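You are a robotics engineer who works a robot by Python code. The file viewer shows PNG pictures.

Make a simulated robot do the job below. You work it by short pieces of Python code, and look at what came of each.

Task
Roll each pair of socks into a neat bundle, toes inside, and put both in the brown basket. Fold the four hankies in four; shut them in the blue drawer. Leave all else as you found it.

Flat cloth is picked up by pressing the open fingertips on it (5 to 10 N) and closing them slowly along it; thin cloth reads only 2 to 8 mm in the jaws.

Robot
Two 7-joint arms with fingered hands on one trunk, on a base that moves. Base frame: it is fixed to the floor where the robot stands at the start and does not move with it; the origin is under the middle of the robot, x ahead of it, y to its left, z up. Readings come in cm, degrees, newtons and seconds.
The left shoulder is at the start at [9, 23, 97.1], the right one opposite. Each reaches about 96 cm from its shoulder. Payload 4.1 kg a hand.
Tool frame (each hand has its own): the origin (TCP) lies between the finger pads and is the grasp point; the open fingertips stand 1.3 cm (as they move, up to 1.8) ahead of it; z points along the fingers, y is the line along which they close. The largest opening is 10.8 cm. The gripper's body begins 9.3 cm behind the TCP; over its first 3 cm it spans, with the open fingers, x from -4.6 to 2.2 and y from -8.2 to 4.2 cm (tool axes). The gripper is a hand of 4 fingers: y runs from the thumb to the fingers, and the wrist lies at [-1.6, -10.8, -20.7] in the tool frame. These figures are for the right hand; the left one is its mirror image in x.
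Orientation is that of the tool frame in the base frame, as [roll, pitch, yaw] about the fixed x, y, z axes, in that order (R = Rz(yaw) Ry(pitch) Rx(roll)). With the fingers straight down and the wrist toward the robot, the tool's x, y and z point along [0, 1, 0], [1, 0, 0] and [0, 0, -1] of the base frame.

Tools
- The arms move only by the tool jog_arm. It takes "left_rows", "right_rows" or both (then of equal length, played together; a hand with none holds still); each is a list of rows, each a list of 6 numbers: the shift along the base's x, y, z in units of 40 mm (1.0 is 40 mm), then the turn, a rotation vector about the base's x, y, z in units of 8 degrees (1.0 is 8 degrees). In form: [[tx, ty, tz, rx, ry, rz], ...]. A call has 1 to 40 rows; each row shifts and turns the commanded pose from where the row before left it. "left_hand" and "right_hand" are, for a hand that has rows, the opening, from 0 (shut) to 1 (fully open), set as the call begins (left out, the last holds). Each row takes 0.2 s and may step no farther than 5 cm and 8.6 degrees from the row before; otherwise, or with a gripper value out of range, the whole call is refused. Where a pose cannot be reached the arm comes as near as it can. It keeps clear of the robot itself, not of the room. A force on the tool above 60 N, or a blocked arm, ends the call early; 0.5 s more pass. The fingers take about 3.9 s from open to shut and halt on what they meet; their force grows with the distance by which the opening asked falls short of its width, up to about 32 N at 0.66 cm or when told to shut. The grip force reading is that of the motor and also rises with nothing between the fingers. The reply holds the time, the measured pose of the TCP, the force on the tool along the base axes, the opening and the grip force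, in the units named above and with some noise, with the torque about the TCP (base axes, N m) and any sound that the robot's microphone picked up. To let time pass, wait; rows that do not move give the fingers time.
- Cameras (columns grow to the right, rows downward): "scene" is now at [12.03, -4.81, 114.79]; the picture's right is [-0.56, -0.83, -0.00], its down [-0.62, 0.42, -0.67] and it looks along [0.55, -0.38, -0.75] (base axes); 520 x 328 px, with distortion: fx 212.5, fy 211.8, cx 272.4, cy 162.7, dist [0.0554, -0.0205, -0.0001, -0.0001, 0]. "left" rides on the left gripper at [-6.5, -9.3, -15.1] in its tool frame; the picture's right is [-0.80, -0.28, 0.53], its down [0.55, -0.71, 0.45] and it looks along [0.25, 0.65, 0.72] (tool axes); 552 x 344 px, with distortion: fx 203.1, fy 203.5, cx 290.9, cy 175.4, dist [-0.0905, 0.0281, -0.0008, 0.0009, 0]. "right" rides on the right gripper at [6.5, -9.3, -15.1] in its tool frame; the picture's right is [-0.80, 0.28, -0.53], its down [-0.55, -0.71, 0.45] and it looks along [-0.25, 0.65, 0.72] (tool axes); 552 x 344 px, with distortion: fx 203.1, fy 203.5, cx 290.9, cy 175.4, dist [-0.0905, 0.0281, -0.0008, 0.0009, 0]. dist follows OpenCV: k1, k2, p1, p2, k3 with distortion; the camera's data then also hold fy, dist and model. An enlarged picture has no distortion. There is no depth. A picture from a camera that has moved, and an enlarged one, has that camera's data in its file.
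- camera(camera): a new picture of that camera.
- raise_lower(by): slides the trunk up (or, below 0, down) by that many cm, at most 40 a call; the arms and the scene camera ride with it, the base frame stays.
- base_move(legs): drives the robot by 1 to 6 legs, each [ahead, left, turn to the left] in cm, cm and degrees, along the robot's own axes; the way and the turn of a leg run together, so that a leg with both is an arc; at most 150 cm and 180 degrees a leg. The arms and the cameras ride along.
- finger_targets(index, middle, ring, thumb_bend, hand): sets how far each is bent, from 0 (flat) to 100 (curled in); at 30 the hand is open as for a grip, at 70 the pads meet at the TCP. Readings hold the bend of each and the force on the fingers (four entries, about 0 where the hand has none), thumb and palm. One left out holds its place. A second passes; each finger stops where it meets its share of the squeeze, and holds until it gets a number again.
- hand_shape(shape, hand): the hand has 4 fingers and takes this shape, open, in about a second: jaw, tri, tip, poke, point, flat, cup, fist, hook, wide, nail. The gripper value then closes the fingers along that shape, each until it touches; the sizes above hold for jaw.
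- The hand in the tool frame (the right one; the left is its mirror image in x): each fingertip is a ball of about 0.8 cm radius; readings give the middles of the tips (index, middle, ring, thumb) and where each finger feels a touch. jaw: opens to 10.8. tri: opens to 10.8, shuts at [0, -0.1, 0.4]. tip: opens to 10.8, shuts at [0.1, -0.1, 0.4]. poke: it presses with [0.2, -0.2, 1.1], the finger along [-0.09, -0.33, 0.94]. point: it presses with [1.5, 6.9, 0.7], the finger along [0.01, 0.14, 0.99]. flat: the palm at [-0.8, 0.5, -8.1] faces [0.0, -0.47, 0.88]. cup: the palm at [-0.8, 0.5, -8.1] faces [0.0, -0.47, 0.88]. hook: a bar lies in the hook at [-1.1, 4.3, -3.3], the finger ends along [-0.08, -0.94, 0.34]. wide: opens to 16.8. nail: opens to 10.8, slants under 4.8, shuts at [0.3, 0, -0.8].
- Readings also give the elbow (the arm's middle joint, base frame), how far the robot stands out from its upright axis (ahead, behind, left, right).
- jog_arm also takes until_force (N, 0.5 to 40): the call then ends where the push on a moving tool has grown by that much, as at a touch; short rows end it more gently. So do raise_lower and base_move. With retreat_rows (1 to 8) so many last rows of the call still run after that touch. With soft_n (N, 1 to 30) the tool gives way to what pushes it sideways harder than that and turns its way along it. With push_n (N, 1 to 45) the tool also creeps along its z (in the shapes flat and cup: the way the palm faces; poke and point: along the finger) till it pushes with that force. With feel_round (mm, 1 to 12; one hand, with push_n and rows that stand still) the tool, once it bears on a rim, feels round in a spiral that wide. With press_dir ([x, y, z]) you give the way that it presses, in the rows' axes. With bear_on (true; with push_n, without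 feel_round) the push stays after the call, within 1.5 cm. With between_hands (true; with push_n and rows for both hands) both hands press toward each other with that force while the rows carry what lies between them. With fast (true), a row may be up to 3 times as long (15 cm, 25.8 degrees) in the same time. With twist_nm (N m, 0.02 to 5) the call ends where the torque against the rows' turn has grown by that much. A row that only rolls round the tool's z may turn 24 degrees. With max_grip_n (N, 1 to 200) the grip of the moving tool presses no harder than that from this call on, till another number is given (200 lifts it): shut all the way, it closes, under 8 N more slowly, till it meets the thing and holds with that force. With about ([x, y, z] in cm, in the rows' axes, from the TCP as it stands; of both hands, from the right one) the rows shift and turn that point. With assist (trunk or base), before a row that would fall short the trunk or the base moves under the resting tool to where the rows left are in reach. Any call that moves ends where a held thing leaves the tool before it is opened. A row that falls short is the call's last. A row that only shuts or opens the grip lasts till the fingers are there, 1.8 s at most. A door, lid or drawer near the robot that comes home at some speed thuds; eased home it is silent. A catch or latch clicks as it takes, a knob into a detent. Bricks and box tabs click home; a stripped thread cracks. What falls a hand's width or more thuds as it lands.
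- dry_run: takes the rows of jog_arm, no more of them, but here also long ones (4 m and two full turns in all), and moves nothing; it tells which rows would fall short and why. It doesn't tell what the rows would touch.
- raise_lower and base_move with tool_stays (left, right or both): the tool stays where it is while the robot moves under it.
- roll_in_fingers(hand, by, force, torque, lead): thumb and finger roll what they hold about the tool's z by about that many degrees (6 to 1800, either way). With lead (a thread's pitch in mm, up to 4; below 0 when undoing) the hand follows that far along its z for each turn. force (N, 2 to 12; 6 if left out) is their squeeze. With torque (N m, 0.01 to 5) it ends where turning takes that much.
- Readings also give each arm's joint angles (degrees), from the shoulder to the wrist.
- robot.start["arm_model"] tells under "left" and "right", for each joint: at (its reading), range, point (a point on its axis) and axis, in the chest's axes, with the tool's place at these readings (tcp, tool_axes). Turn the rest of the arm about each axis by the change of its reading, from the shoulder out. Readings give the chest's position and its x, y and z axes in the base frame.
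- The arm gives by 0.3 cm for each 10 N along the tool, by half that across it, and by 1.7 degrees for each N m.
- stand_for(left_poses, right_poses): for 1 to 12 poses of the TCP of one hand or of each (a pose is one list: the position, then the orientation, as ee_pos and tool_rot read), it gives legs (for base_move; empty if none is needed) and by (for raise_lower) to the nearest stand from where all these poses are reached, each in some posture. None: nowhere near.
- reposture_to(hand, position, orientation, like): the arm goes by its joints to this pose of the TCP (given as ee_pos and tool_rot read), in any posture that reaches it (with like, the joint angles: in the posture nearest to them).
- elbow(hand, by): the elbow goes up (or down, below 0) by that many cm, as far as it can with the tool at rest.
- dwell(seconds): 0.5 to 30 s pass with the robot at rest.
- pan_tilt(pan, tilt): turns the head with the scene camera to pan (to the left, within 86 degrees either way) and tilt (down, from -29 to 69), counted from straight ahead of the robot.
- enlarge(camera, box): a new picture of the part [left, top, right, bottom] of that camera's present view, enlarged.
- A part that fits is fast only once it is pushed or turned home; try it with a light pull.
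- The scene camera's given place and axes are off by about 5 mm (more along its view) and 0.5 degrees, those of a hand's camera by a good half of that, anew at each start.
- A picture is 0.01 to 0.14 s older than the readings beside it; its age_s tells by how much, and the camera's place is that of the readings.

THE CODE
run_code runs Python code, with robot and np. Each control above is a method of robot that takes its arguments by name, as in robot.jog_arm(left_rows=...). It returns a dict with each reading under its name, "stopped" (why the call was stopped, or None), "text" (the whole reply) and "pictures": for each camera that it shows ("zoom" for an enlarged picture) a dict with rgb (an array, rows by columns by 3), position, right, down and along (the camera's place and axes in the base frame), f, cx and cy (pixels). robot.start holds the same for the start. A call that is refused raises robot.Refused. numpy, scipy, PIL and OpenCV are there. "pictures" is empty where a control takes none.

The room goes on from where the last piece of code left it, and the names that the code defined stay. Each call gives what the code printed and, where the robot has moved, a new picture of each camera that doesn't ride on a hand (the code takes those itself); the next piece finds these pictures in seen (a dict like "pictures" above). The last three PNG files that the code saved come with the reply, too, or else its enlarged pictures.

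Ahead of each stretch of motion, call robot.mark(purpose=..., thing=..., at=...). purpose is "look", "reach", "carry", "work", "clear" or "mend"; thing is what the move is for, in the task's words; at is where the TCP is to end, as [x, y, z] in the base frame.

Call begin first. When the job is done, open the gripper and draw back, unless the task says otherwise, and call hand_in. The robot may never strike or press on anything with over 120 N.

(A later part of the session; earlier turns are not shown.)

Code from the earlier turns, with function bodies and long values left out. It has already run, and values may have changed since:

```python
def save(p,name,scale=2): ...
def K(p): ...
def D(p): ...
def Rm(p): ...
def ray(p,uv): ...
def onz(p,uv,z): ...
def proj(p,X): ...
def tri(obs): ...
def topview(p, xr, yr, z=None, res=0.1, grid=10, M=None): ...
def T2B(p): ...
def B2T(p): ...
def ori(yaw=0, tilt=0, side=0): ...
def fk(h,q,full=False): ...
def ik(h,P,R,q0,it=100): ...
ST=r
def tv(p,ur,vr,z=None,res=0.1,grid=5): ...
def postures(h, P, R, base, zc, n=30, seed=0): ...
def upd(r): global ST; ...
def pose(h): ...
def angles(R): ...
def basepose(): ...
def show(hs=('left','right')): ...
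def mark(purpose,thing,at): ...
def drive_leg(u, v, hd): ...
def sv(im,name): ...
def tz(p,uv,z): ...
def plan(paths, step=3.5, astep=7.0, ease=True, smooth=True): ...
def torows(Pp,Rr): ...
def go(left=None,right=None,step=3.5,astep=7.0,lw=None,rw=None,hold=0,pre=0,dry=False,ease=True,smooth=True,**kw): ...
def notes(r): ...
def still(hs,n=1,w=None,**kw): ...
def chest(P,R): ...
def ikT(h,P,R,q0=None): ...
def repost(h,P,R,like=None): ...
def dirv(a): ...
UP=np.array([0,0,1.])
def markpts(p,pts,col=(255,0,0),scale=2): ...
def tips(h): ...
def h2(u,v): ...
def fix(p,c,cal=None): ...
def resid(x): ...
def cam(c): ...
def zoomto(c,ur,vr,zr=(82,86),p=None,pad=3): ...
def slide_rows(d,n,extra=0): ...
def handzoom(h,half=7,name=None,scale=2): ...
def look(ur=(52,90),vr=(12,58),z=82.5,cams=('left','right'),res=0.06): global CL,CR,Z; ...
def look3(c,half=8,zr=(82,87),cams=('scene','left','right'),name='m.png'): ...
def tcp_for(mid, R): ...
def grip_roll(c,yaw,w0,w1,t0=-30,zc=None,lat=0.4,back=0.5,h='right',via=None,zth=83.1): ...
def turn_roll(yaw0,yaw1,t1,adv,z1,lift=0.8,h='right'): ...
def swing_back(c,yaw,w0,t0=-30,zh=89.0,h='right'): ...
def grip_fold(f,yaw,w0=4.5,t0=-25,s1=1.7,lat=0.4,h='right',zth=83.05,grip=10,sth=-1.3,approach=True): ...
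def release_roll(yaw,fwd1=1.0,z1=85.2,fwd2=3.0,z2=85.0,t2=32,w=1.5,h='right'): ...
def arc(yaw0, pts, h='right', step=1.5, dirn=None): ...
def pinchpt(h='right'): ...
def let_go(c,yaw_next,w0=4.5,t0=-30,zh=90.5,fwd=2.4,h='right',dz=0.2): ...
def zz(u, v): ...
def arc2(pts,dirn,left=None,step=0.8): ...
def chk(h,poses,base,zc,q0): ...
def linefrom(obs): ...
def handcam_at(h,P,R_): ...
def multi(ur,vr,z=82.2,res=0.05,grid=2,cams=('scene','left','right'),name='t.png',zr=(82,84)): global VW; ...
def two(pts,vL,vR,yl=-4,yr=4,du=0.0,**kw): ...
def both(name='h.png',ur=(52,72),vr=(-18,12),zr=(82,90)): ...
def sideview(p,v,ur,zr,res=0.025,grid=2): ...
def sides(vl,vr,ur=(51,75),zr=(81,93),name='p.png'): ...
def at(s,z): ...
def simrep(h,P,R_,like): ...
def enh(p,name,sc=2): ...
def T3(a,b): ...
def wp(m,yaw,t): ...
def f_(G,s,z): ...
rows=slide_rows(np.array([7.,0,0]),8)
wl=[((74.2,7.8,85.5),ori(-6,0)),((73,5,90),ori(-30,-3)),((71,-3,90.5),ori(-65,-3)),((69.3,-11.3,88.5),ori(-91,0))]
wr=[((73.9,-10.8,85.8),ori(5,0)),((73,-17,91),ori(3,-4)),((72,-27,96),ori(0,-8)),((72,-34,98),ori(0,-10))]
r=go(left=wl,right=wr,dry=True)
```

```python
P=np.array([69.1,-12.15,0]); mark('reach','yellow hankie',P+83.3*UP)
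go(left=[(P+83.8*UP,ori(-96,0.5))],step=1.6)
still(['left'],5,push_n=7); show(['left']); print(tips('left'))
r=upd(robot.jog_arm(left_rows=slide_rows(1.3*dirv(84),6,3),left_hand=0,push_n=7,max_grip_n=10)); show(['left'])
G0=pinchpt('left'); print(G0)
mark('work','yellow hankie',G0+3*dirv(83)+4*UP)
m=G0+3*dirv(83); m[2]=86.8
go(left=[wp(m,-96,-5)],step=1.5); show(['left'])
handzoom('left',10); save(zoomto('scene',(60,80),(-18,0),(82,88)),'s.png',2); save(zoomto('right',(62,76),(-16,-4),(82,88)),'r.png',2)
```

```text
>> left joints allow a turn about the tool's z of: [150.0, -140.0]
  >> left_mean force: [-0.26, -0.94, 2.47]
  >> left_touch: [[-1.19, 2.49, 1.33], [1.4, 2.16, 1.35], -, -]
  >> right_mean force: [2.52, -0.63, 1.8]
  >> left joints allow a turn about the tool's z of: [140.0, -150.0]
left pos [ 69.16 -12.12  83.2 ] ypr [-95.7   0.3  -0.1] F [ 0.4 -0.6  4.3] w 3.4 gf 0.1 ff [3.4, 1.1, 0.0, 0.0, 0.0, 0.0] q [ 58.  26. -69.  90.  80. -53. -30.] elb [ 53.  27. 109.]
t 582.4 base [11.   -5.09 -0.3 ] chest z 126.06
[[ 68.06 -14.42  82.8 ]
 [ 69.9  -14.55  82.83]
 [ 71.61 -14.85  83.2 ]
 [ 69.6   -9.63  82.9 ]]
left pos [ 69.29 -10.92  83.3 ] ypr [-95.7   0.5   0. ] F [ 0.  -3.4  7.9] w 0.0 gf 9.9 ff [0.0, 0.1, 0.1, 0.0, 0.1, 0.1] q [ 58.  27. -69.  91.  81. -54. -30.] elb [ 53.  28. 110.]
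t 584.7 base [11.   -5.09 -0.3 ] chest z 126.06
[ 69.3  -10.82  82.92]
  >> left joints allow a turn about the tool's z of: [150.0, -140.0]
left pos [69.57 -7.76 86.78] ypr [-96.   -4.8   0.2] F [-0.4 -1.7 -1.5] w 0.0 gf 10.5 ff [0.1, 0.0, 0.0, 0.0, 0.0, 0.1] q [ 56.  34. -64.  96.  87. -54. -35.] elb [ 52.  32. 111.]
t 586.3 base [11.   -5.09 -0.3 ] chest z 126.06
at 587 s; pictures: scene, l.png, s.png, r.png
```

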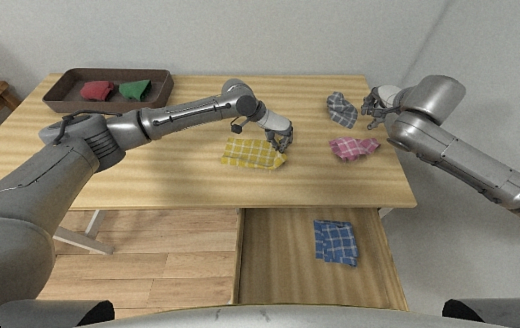

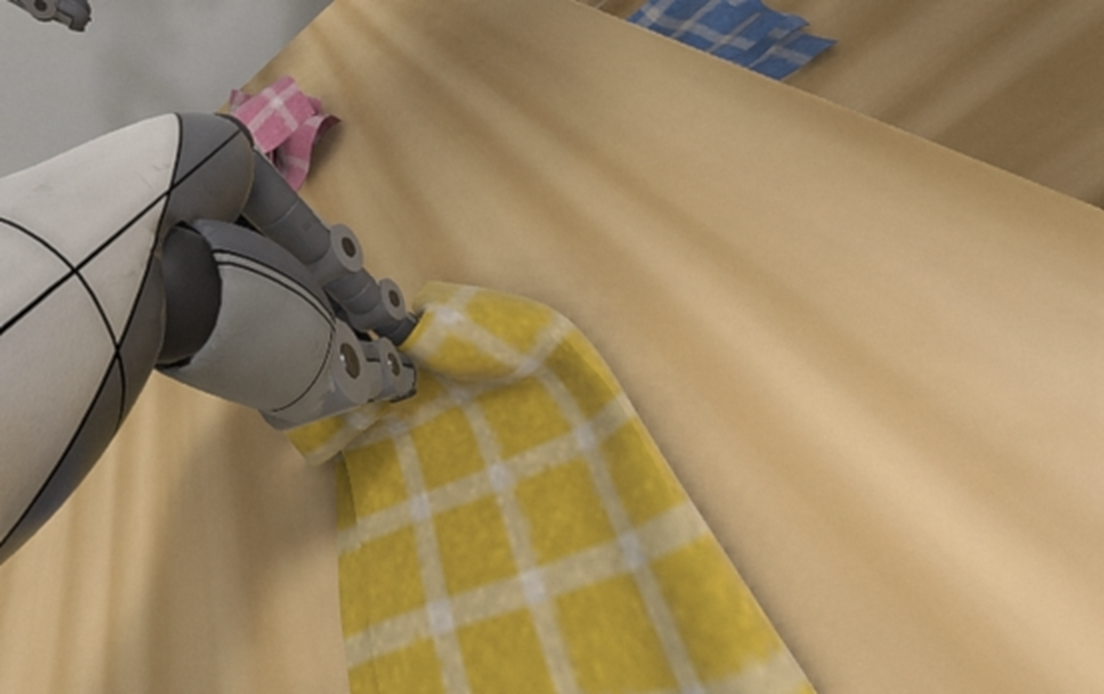

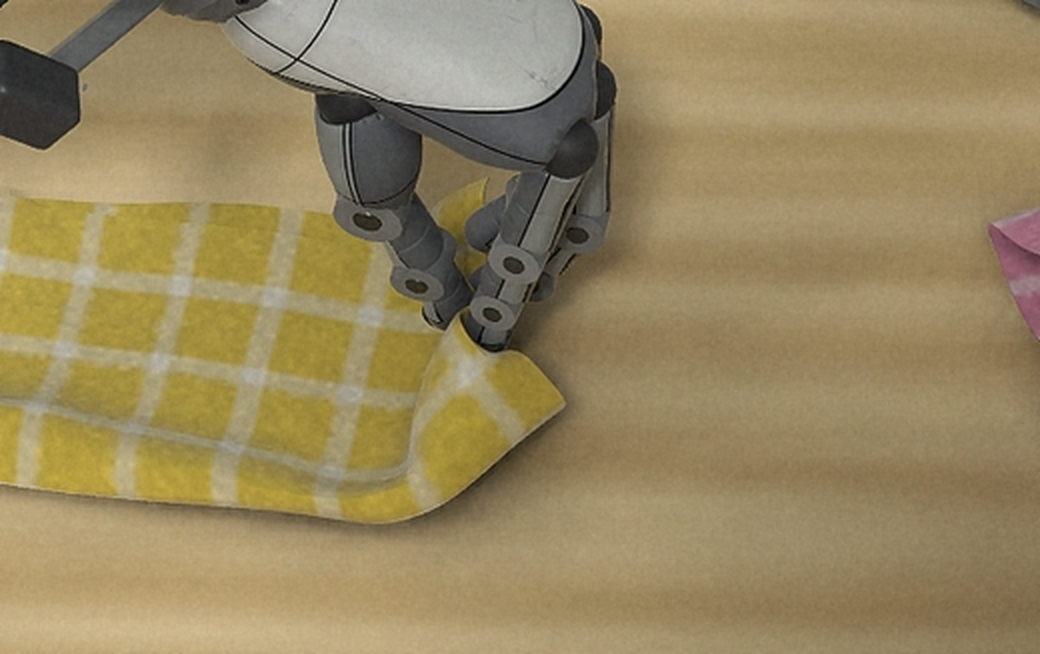

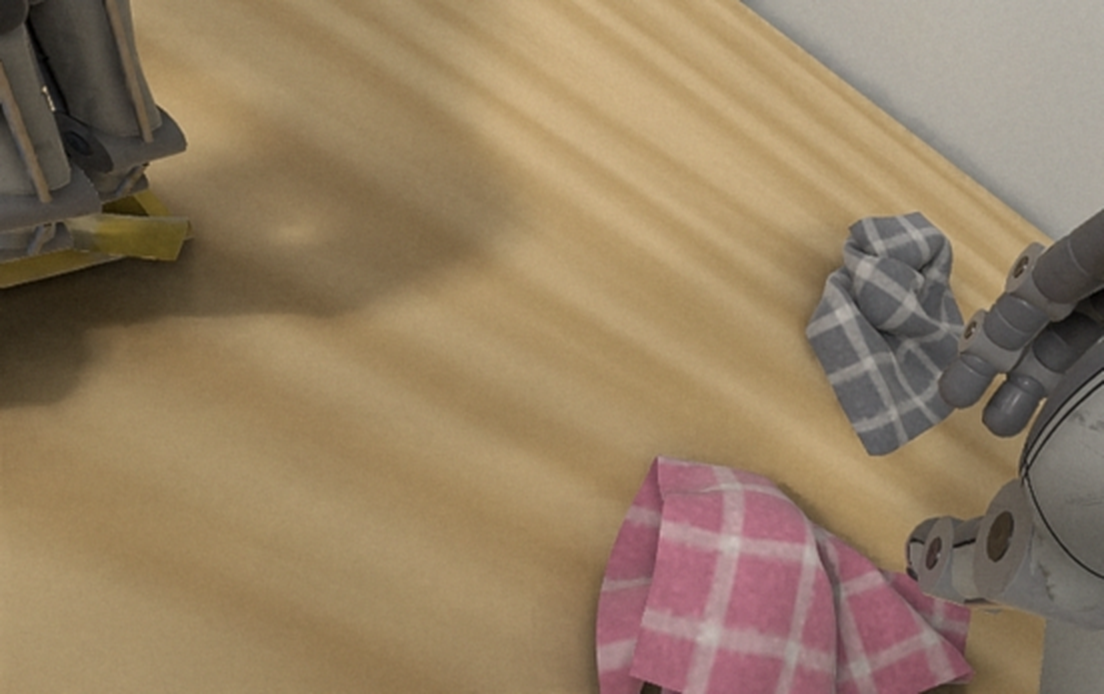

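```python
def ap(s,z): m=G0+s*dirv(83); m[2]=z; return m
mark('work','yellow hankie',ap(17,88))
go(left=[wp(ap(7,90.2),-96,-13),wp(ap(11.5,91),-96,-22),wp(ap(17,88.5),-96,-32)],step=1.8); show(['left'])
handzoom('left',10); multi((58,84),(-10,18),cams=('scene','left'),res=0.05,z=82.4)
```

```text
>> left joints allow a turn about the tool's z of: [120.0, -40.0]
left pos [71.43  6.21 88.88] ypr [-96.1 -32.4   0. ] F [-0.8 -2.3 -0.1] w 0.0 gf 10.0 ff [0.0, 0.1, 0.0, 0.1, 0.1, 0.0] q [ 40.  43. -39.  84. 123. -66. -77.] elb [ 44.  40. 107.]
t 589.5 base [11.   -5.09 -0.3 ] chest z 126.02
at 590 s; pictures: scene, l.png, t.png
```

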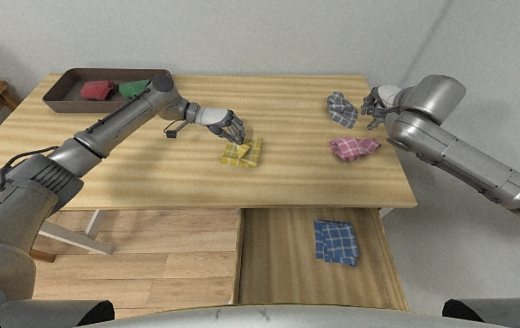

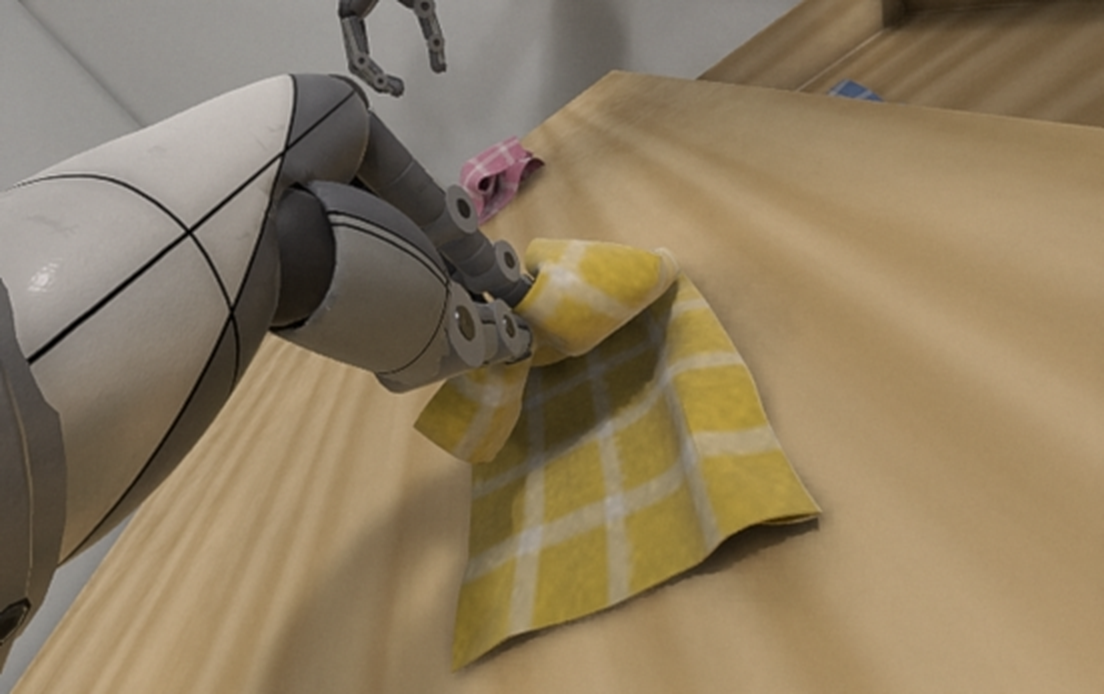

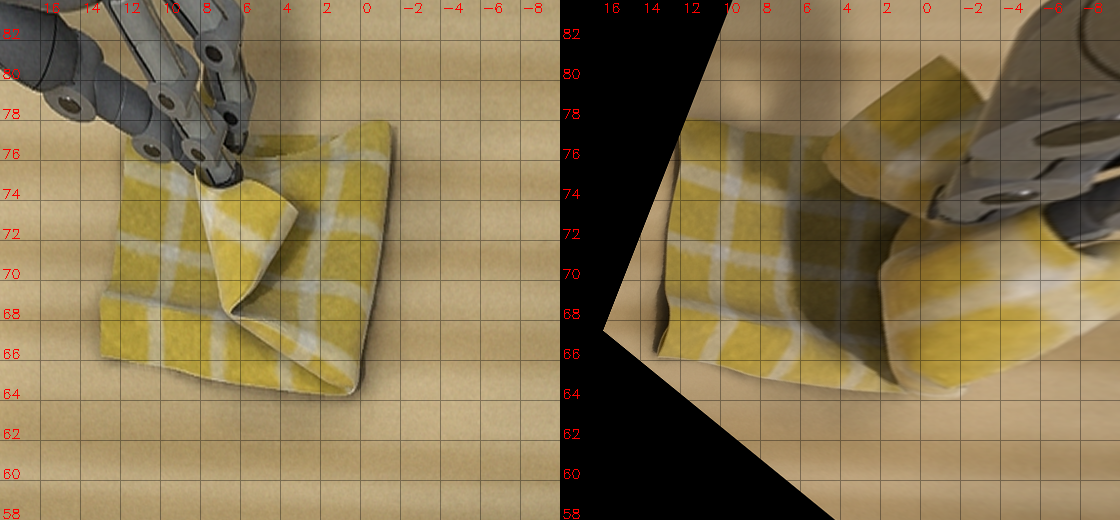

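```python
mark('work','yellow hankie',(71.8,9,85.3))
go(left=[wp((71.8,9.0,85.3),-96,-40)],step=1.2); show(['left'])
save(zoomto('scene',(62,82),(-4,16),(82,87)),'s.png',2)
mark('clear','yellow hankie',(72.2,13,85.5))
go(left=[wp((72.2,12.5,85.4),-96,-38)],lw=2.4,step=0.8,pre=3); show(['left'])
handzoom('left',10); multi((58,84),(-10,18),cams=('scene','left'),res=0.05,z=82.6)
```

```text
>> left joints allow a turn about the tool's z of: [110.0, -60.0]
left pos [71.82  9.15 85.58] ypr [-95.9 -39.6  -0.3] F [ 0.6 -2.8 -0.1] w 0.0 gf 9.7 ff [0.1, 0.0, 0.0, 0.0, 0.0, 0.1] q [ 38.  39. -33.  70. 128. -75. -88.] elb [ 43.  39. 104.]
t 591.1 base [11.   -5.09 -0.3 ] chest z 126.02
  >> left joints allow a turn about the tool's z of: [100.0, -60.0]
left pos [72.2  12.68 85.84] ypr [-96.1 -38.1   0. ] F [-0.2 -1.5 -0.4] w 2.48 gf 0.0 ff [0.1, 0.0, 0.0, 0.1, 0.0, 0.0] q [ 38.  41. -34.  68. 129. -78. -90.] elb [ 43.  40. 105.]
t 594.1 base [11.   -5.09 -0.3 ] chest z 126.03
at 594 s; pictures: scene, s.png, l.png, t.png
```

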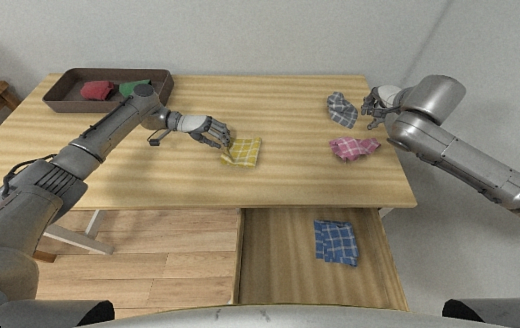

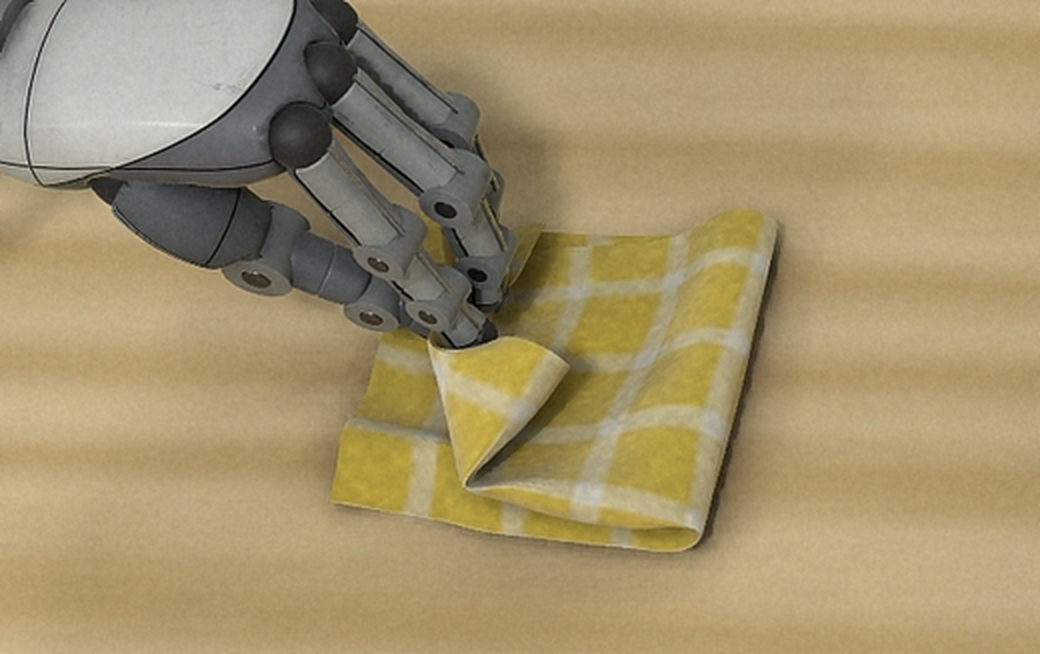

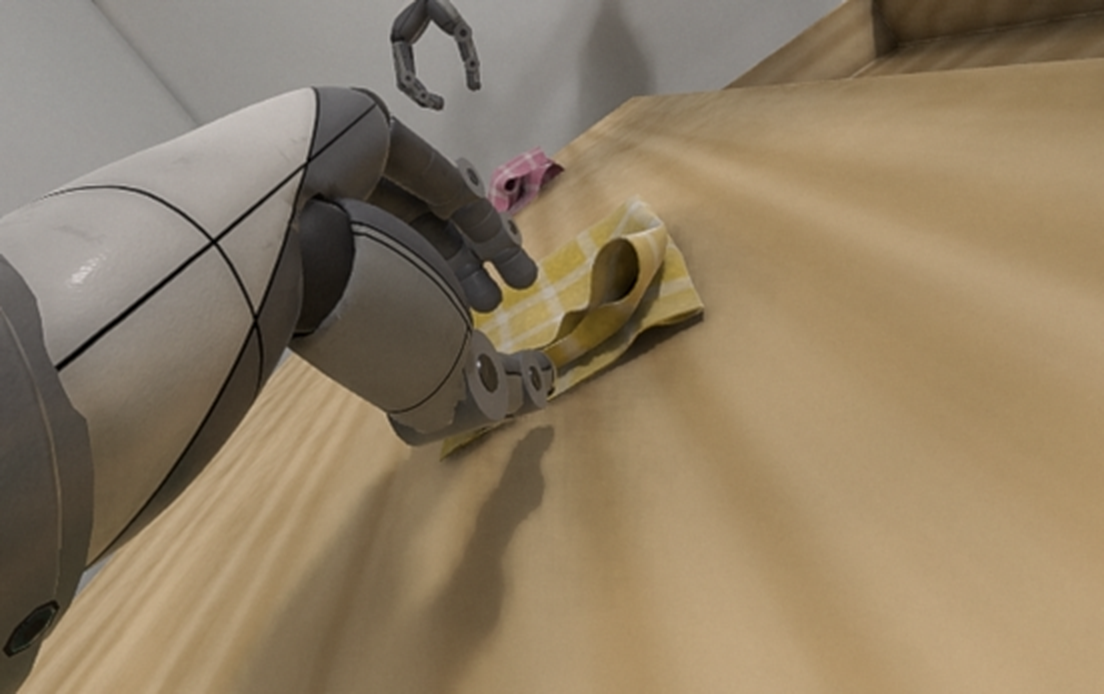

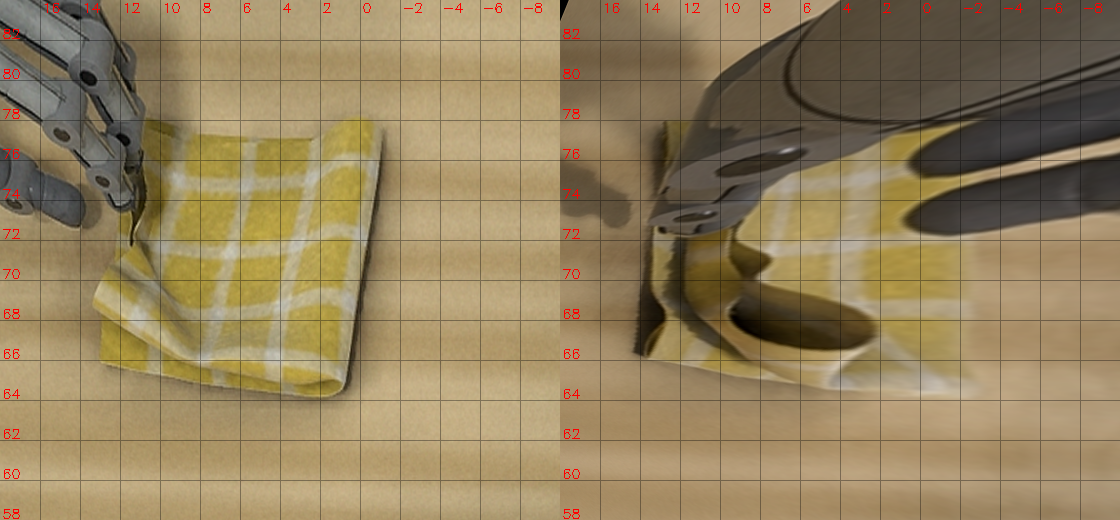

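```python
P=np.array([71.2,1.45,0]); mark('reach','yellow hankie',P+83.4*UP)
go(left=[((72.3,13.5,89),ori(-96,-30)),((71.8,7,91),ori(-97,-12)),(P+87.5*UP,ori(-98,-1.5))],lw=3.4,step=2.5); show(['left'])
handzoom('left',10); multi((58,84),(-10,18),cams=('scene','left'),res=0.05,z=82.6)
```

```text
>> left joints allow a turn about the tool's z of: [150.0, -140.0]
left pos [71.16  1.34 87.54] ypr [-98.1  -1.8   0.2] F [-1.1  0.8 -0.6] w 3.35 gf 0.0 ff [0.1, 0.0, 0.0, 0.0, 0.0, 0.0] q [ 54.  42. -60.  96.  93. -60. -45.] elb [ 50.  37. 112.]
t 596.4 base [11.   -5.09 -0.3 ] chest z 125.98
at 596 s; pictures: scene, l.png, t.png
```

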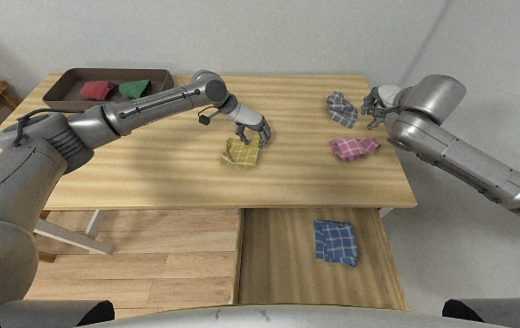

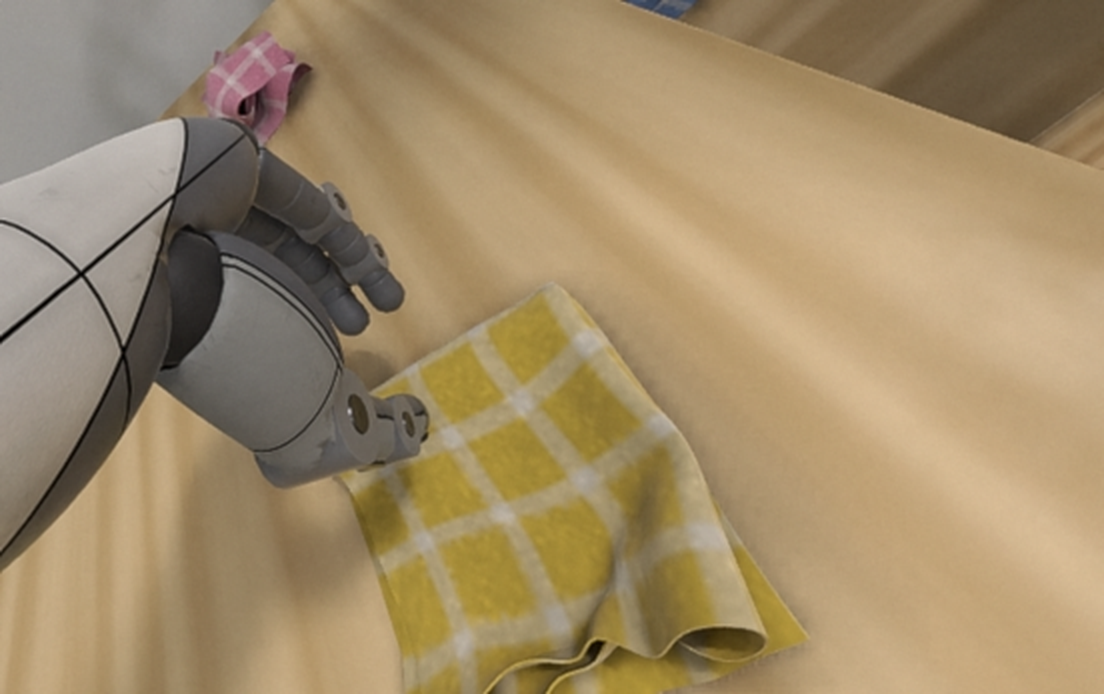

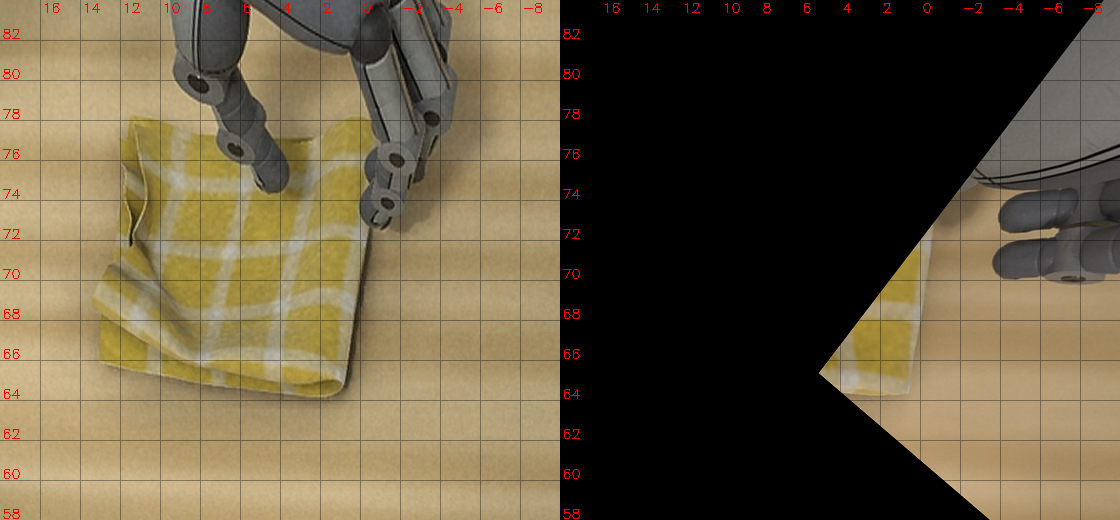

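```python
P=np.array([71.2,1.4,0])
go(left=[(P+83.8*UP,ori(-98,-1.5))],step=1.6)
still(['left'],5,push_n=7); show(['left'])
r=upd(robot.jog_arm(left_rows=slide_rows(1.3*dirv(82),6,3),left_hand=0,push_n=7,max_grip_n=10)); show(['left'])
mark('carry','yellow hankie',(43,0,88))
go(left=[(pose('left')[0]+[0,0.8,5],ori(-96,0))],step=1.5); show(['left'])
handzoom('left',10); save(zoomto('scene',(60,82),(-4,16),(82,90)),'s.png',2)
```

```text
>> left joints allow a turn about the tool's z of: [150.0, -160.0]
  >> left_mean force: [-0.67, -0.36, 3.77]
  >> right_mean force: [2.02, 0.06, 1.65]
  >> left joints allow a turn about the tool's z of: [150.0, -160.0]
left pos [71.25  1.4  83.31] ypr [-98.  -1.   0.] F [-1.8  0.   6.4] w 3.43 gf 0.1 ff [0.0, 0.0, 0.0, 0.0, 0.1, 0.1] q [ 52.  39. -61.  92.  91. -59. -48.] elb [ 50.  36. 110.]
t 598.8 base [11.   -5.09 -0.3 ] chest z 125.99
left pos [71.45  2.69 83.37] ypr [-98.1  -1.1   0.1] F [-0.  -2.5  7.8] w 0.0 gf 9.5 ff [0.1, 0.0, 0.1, 0.1, 0.1, 0.0] q [ 52.  40. -61.  92.  92. -59. -50.] elb [ 49.  36. 110.]
t 601.1 base [11.   -5.09 -0.3 ] chest z 125.99
  >> left joints allow a turn about the tool's z of: [150.0, -140.0]
left pos [71.39  3.54 88.02] ypr [-96.   -0.5  -0.1] F [-0.8 -0.8 -2.7] w 0.0 gf 10.2 ff [0.0, 0.1, 0.0, 0.0, 0.0, 0.0] q [ 54.  44. -59.  98.  92. -61. -43.] elb [ 49.  38. 112.]
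t 602.6 base [11.   -5.09 -0.3 ] chest z 125.98
at 603 s; pictures: scene, l.png, s.png
```

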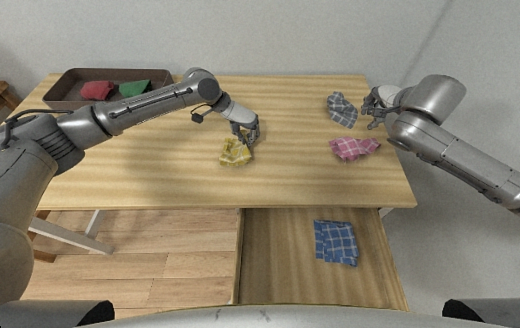

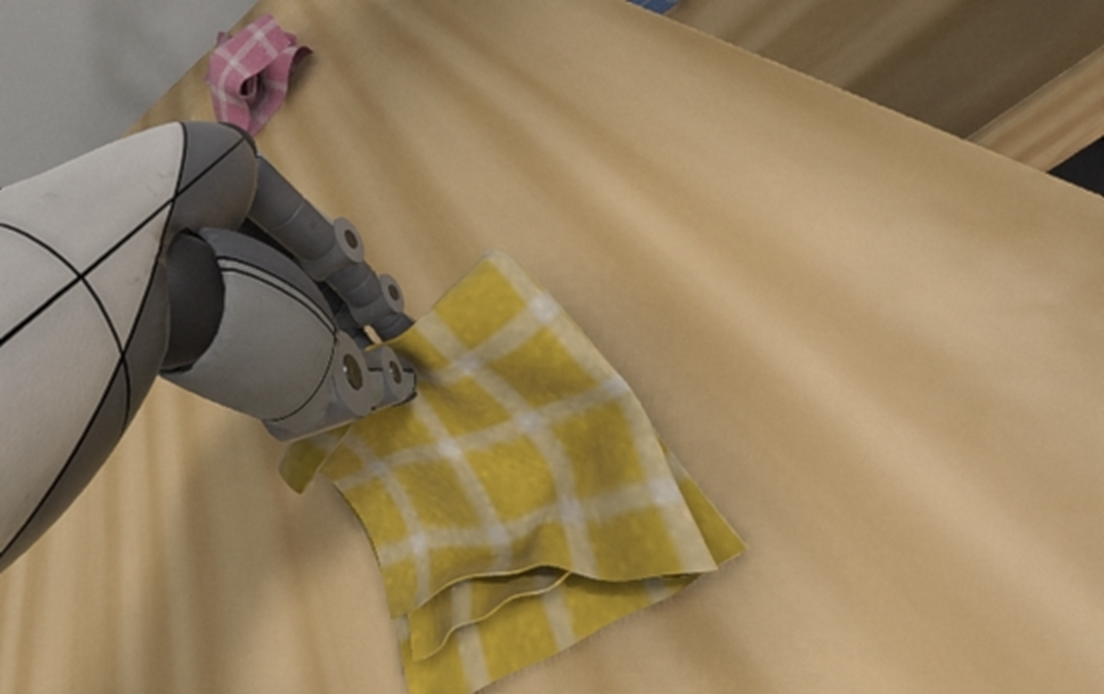

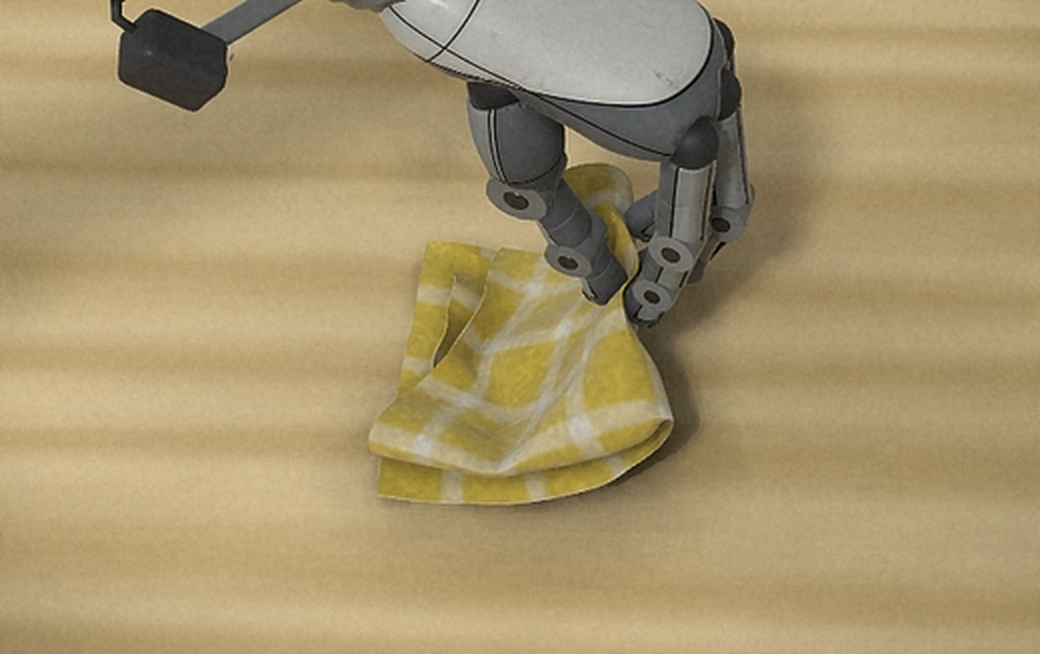

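```python
w=[((70.5,4,94),ori(-95,-5)),((60,0,96.5),ori(-92,-16)),((48,-3.5,94),ori(-90,-23)),((43.5,-2.5,87.5),ori(-90,-16)),((43.3,-2.2,82),ori(-90,-6))]
chk('left',w,basepose(),126,ST['left_joint angles'])
r=go(left=w,dry=True,step=3)
if 'every row' in r['text']:
    mark('carry','yellow hankie',(43.3,-14.5,70)); go(left=w,step=3); show(['left'])
    z=handzoom('left',12); enh(z,'l.png'); p=zoomto('scene',(33,53),(-12,8),(68,85)); save(p,'s.png',2)
```

```text
l [70.5  4.  94. ] [-95.  -5.   0.] q [ 54.  48. -54. 102.  98. -62. -41.] e 0.0 elb [ 49.  41. 114.] wr [ 73.  16. 114.]
l [60.   0.  96.5] [-92. -16.   0.] q [ 45.  54. -52. 125.  90. -48. -26.] e 0.0 elb [ 44.  45. 112.] wr [ 62.  16. 113.]
l [48.  -3.5 94. ] [-90. -23.   0.] q [ 30.  53. -57. 142.  63. -41. -11.] e 0.0 elb [ 37.  46. 106.] wr [ 50.  15. 109.]
l [43.5 -2.5 87.5] [-90. -16.   0.] q [ 22.  50. -63. 142.  48. -47.  -9.] e 0.0 elb [ 33.  46. 102.] wr [ 45.  14. 104.]
l [43.3 -2.2 82. ] [-90.  -6.   0.] q [ 22.  45. -68. 137.  41. -55.  -7.] e 0.0 elb [ 33.  43. 100.] wr [ 45.  11. 101.]
16 rows; every row is in reach
left fingertips at the last pose, as now bent (base frame): [[40.0, -14.1, 81.6], [41.8, -14.5, 81.6], [43.7, -14.5, 82.0], [41.3, -12.9, 81.5]]
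  >> left joints allow a turn about the tool's z of: [260.0, -130.0]
left pos [43.27 -2.18 82.01] ypr [-89.7  -5.8  -0.1] F [ 0.1 -0.7  1.1] w 0.0 gf 9.8 ff [0.0, 0.0, 0.0, 0.0, 0.0, 0.0] q [ 28.  48. -75. 138.  38. -50.  -1.] elb [ 36.  44. 102.]
t 606.4 base [11.   -5.09 -0.3 ] chest z 125.92
at 608 s; pictures: scene, l.png, s.png
```

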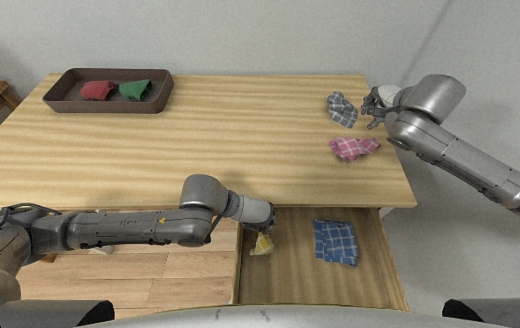

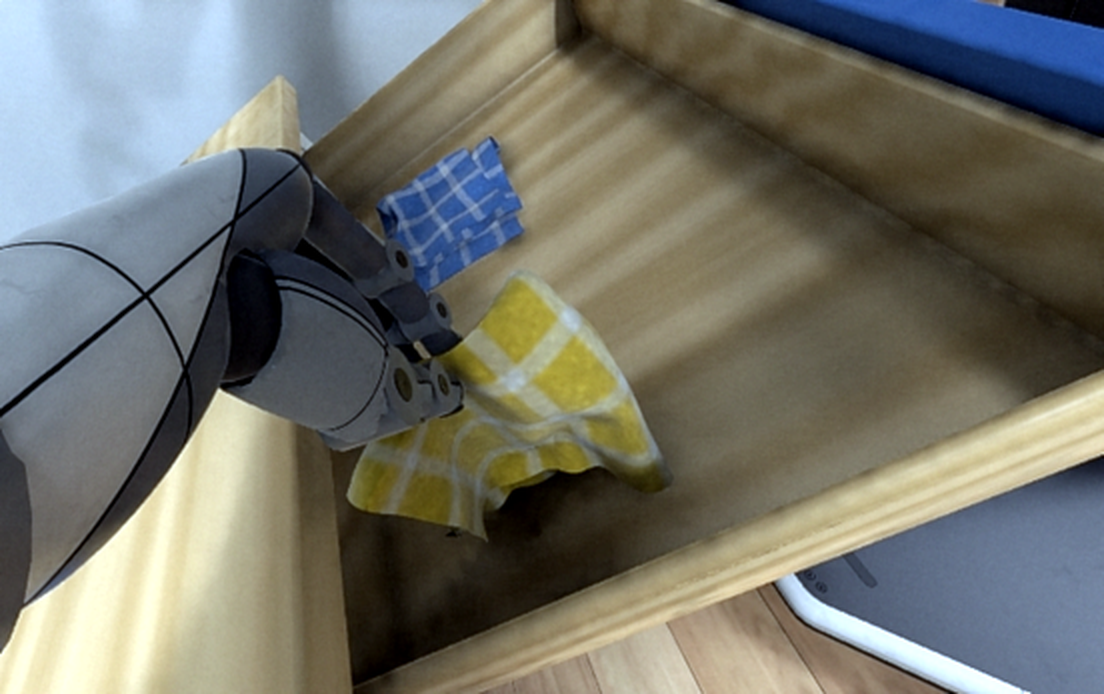

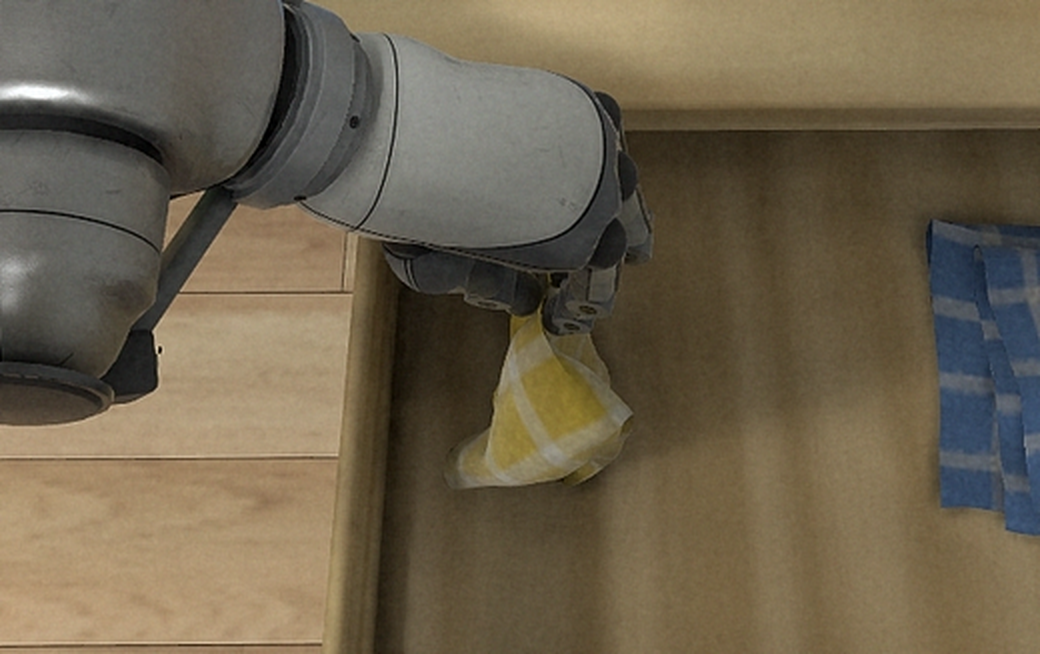

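```python
w=[((43.3,-1.5,79.6),ori(-90,7)),((43.3,-5.3,78.1),ori(-90,10)),((43.3,-9.3,75),ori(-90,9)),((43.3,-12.6,71.8),ori(-90,6))]
r=go(left=w,dry=True,step=1.6)
if 'every row' in r['text']:
    go(left=w,step=1.6); show(['left'])
    z=handzoom('left',12); enh(z,'l.png'); p=zoomto('scene',(33,53),(-18,4),(68,80)); save(p,'s.png',2)
```

```text
12 rows; every row is in reach
left fingertips at the last pose, as now bent (base frame): [[37.2, -24.1, 71.2], [39.1, -24.5, 71.1], [40.9, -24.5, 71.8], [38.5, -22.9, 71.5]]
  >> left joints allow a turn about the tool's z of: [220.0, -100.0]
left pos [ 43.28 -12.62  71.79] ypr [-90.3   6.3  -0.1] F [ 0.7 -1.1  0.1] w 0.0 gf 9.9 ff [0.0, 0.0, 0.0, 0.1, 0.1, 0.1] q [ 31.  24. -84. 115.  30. -61.   4.] elb [39. 30. 95.]
t 611.0 base [11.   -5.09 -0.3 ] chest z 125.92
at 611 s; pictures: scene, l.png, s.png
```

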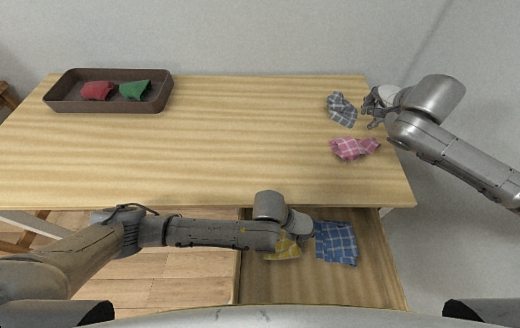

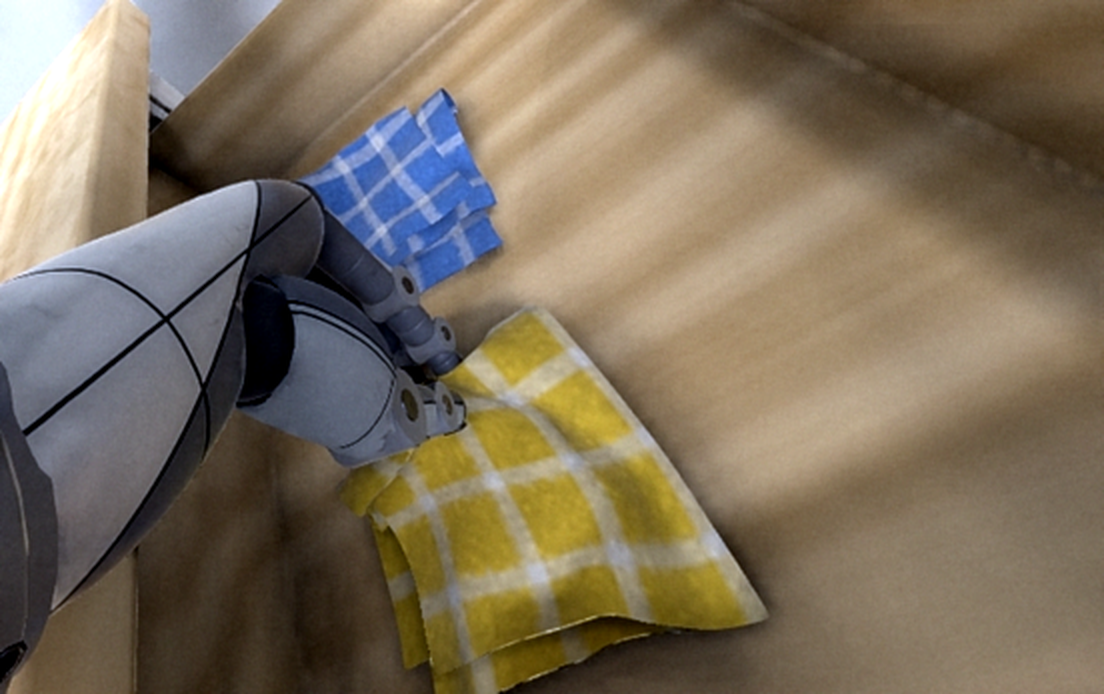

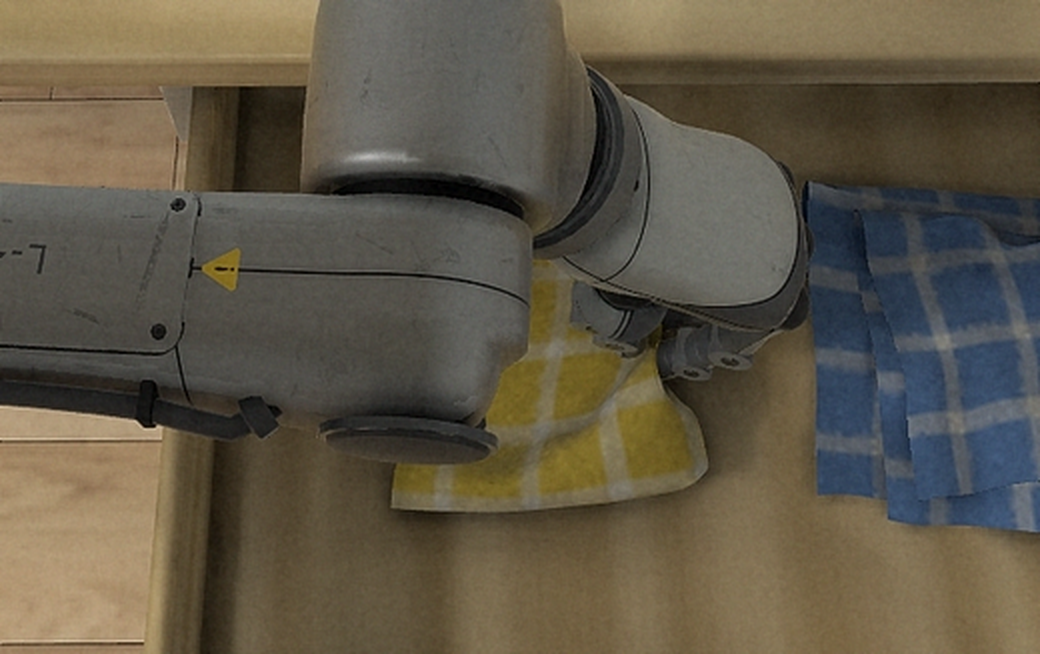

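```python
go(left=[((43.3,-15.0,69.9),ori(-90,0))],step=1.0); show(['left'])
mark('clear','yellow hankie',(48,-14,92))
go(left=[((43.3,-15.1,70.6),ori(-90,0))],lw=2.6,pre=4,step=0.7)
go(left=[((43.2,-15,76),ori(-90,0)),((44,-15,86),ori(-88,-6)),((52,-14,93),ori(-78,-8))],step=3.5); show(['left'])
ps=zoomto('scene',(33,53),(-20,4),(67,70)); save(ps,'s.png',2); sv(tv(ps,(30,54),(-22,6),z=68.2,res=0.04,grid=2),'t.png'); pl=zoomto('left',(35,52),(-18,-2),(67,70)); enh(pl,'l.png')
```

```text
>> left joints allow a turn about the tool's z of: [190.0, -90.0]
left pos [ 43.33 -15.05  69.96] ypr [-89.8  -0.3  -0.1] F [-0.9  1.4  0.5] w 0.0 gf 10.3 ff [0.0, 0.0, 0.0, 0.0, 0.0, 0.0] q [ 28.  23. -83. 110.  28. -52.   2.] elb [37. 29. 94.]
t 612.5 base [11.   -5.09 -0.3 ] chest z 125.92
  >> left joints allow a turn about the tool's z of: [190.0, -90.0]
  >> left joints allow a turn about the tool's z of: [250.0, -80.0]
left pos [ 52.06 -14.    93.06] ypr [-78.1  -8.   -0.3] F [-2.  -0.8  0.1] w 2.43 gf 0.0 ff [0.0, 0.0, 0.1, 0.1, 0.1, 0.0] q [ 40.  29. -64. 132.  39. -67.  18.] elb [ 45.  32. 101.]
t 616.9 base [11.   -5.09 -0.3 ] chest z 125.92
at 617 s; pictures: scene, s.png, t.png, l.png
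```

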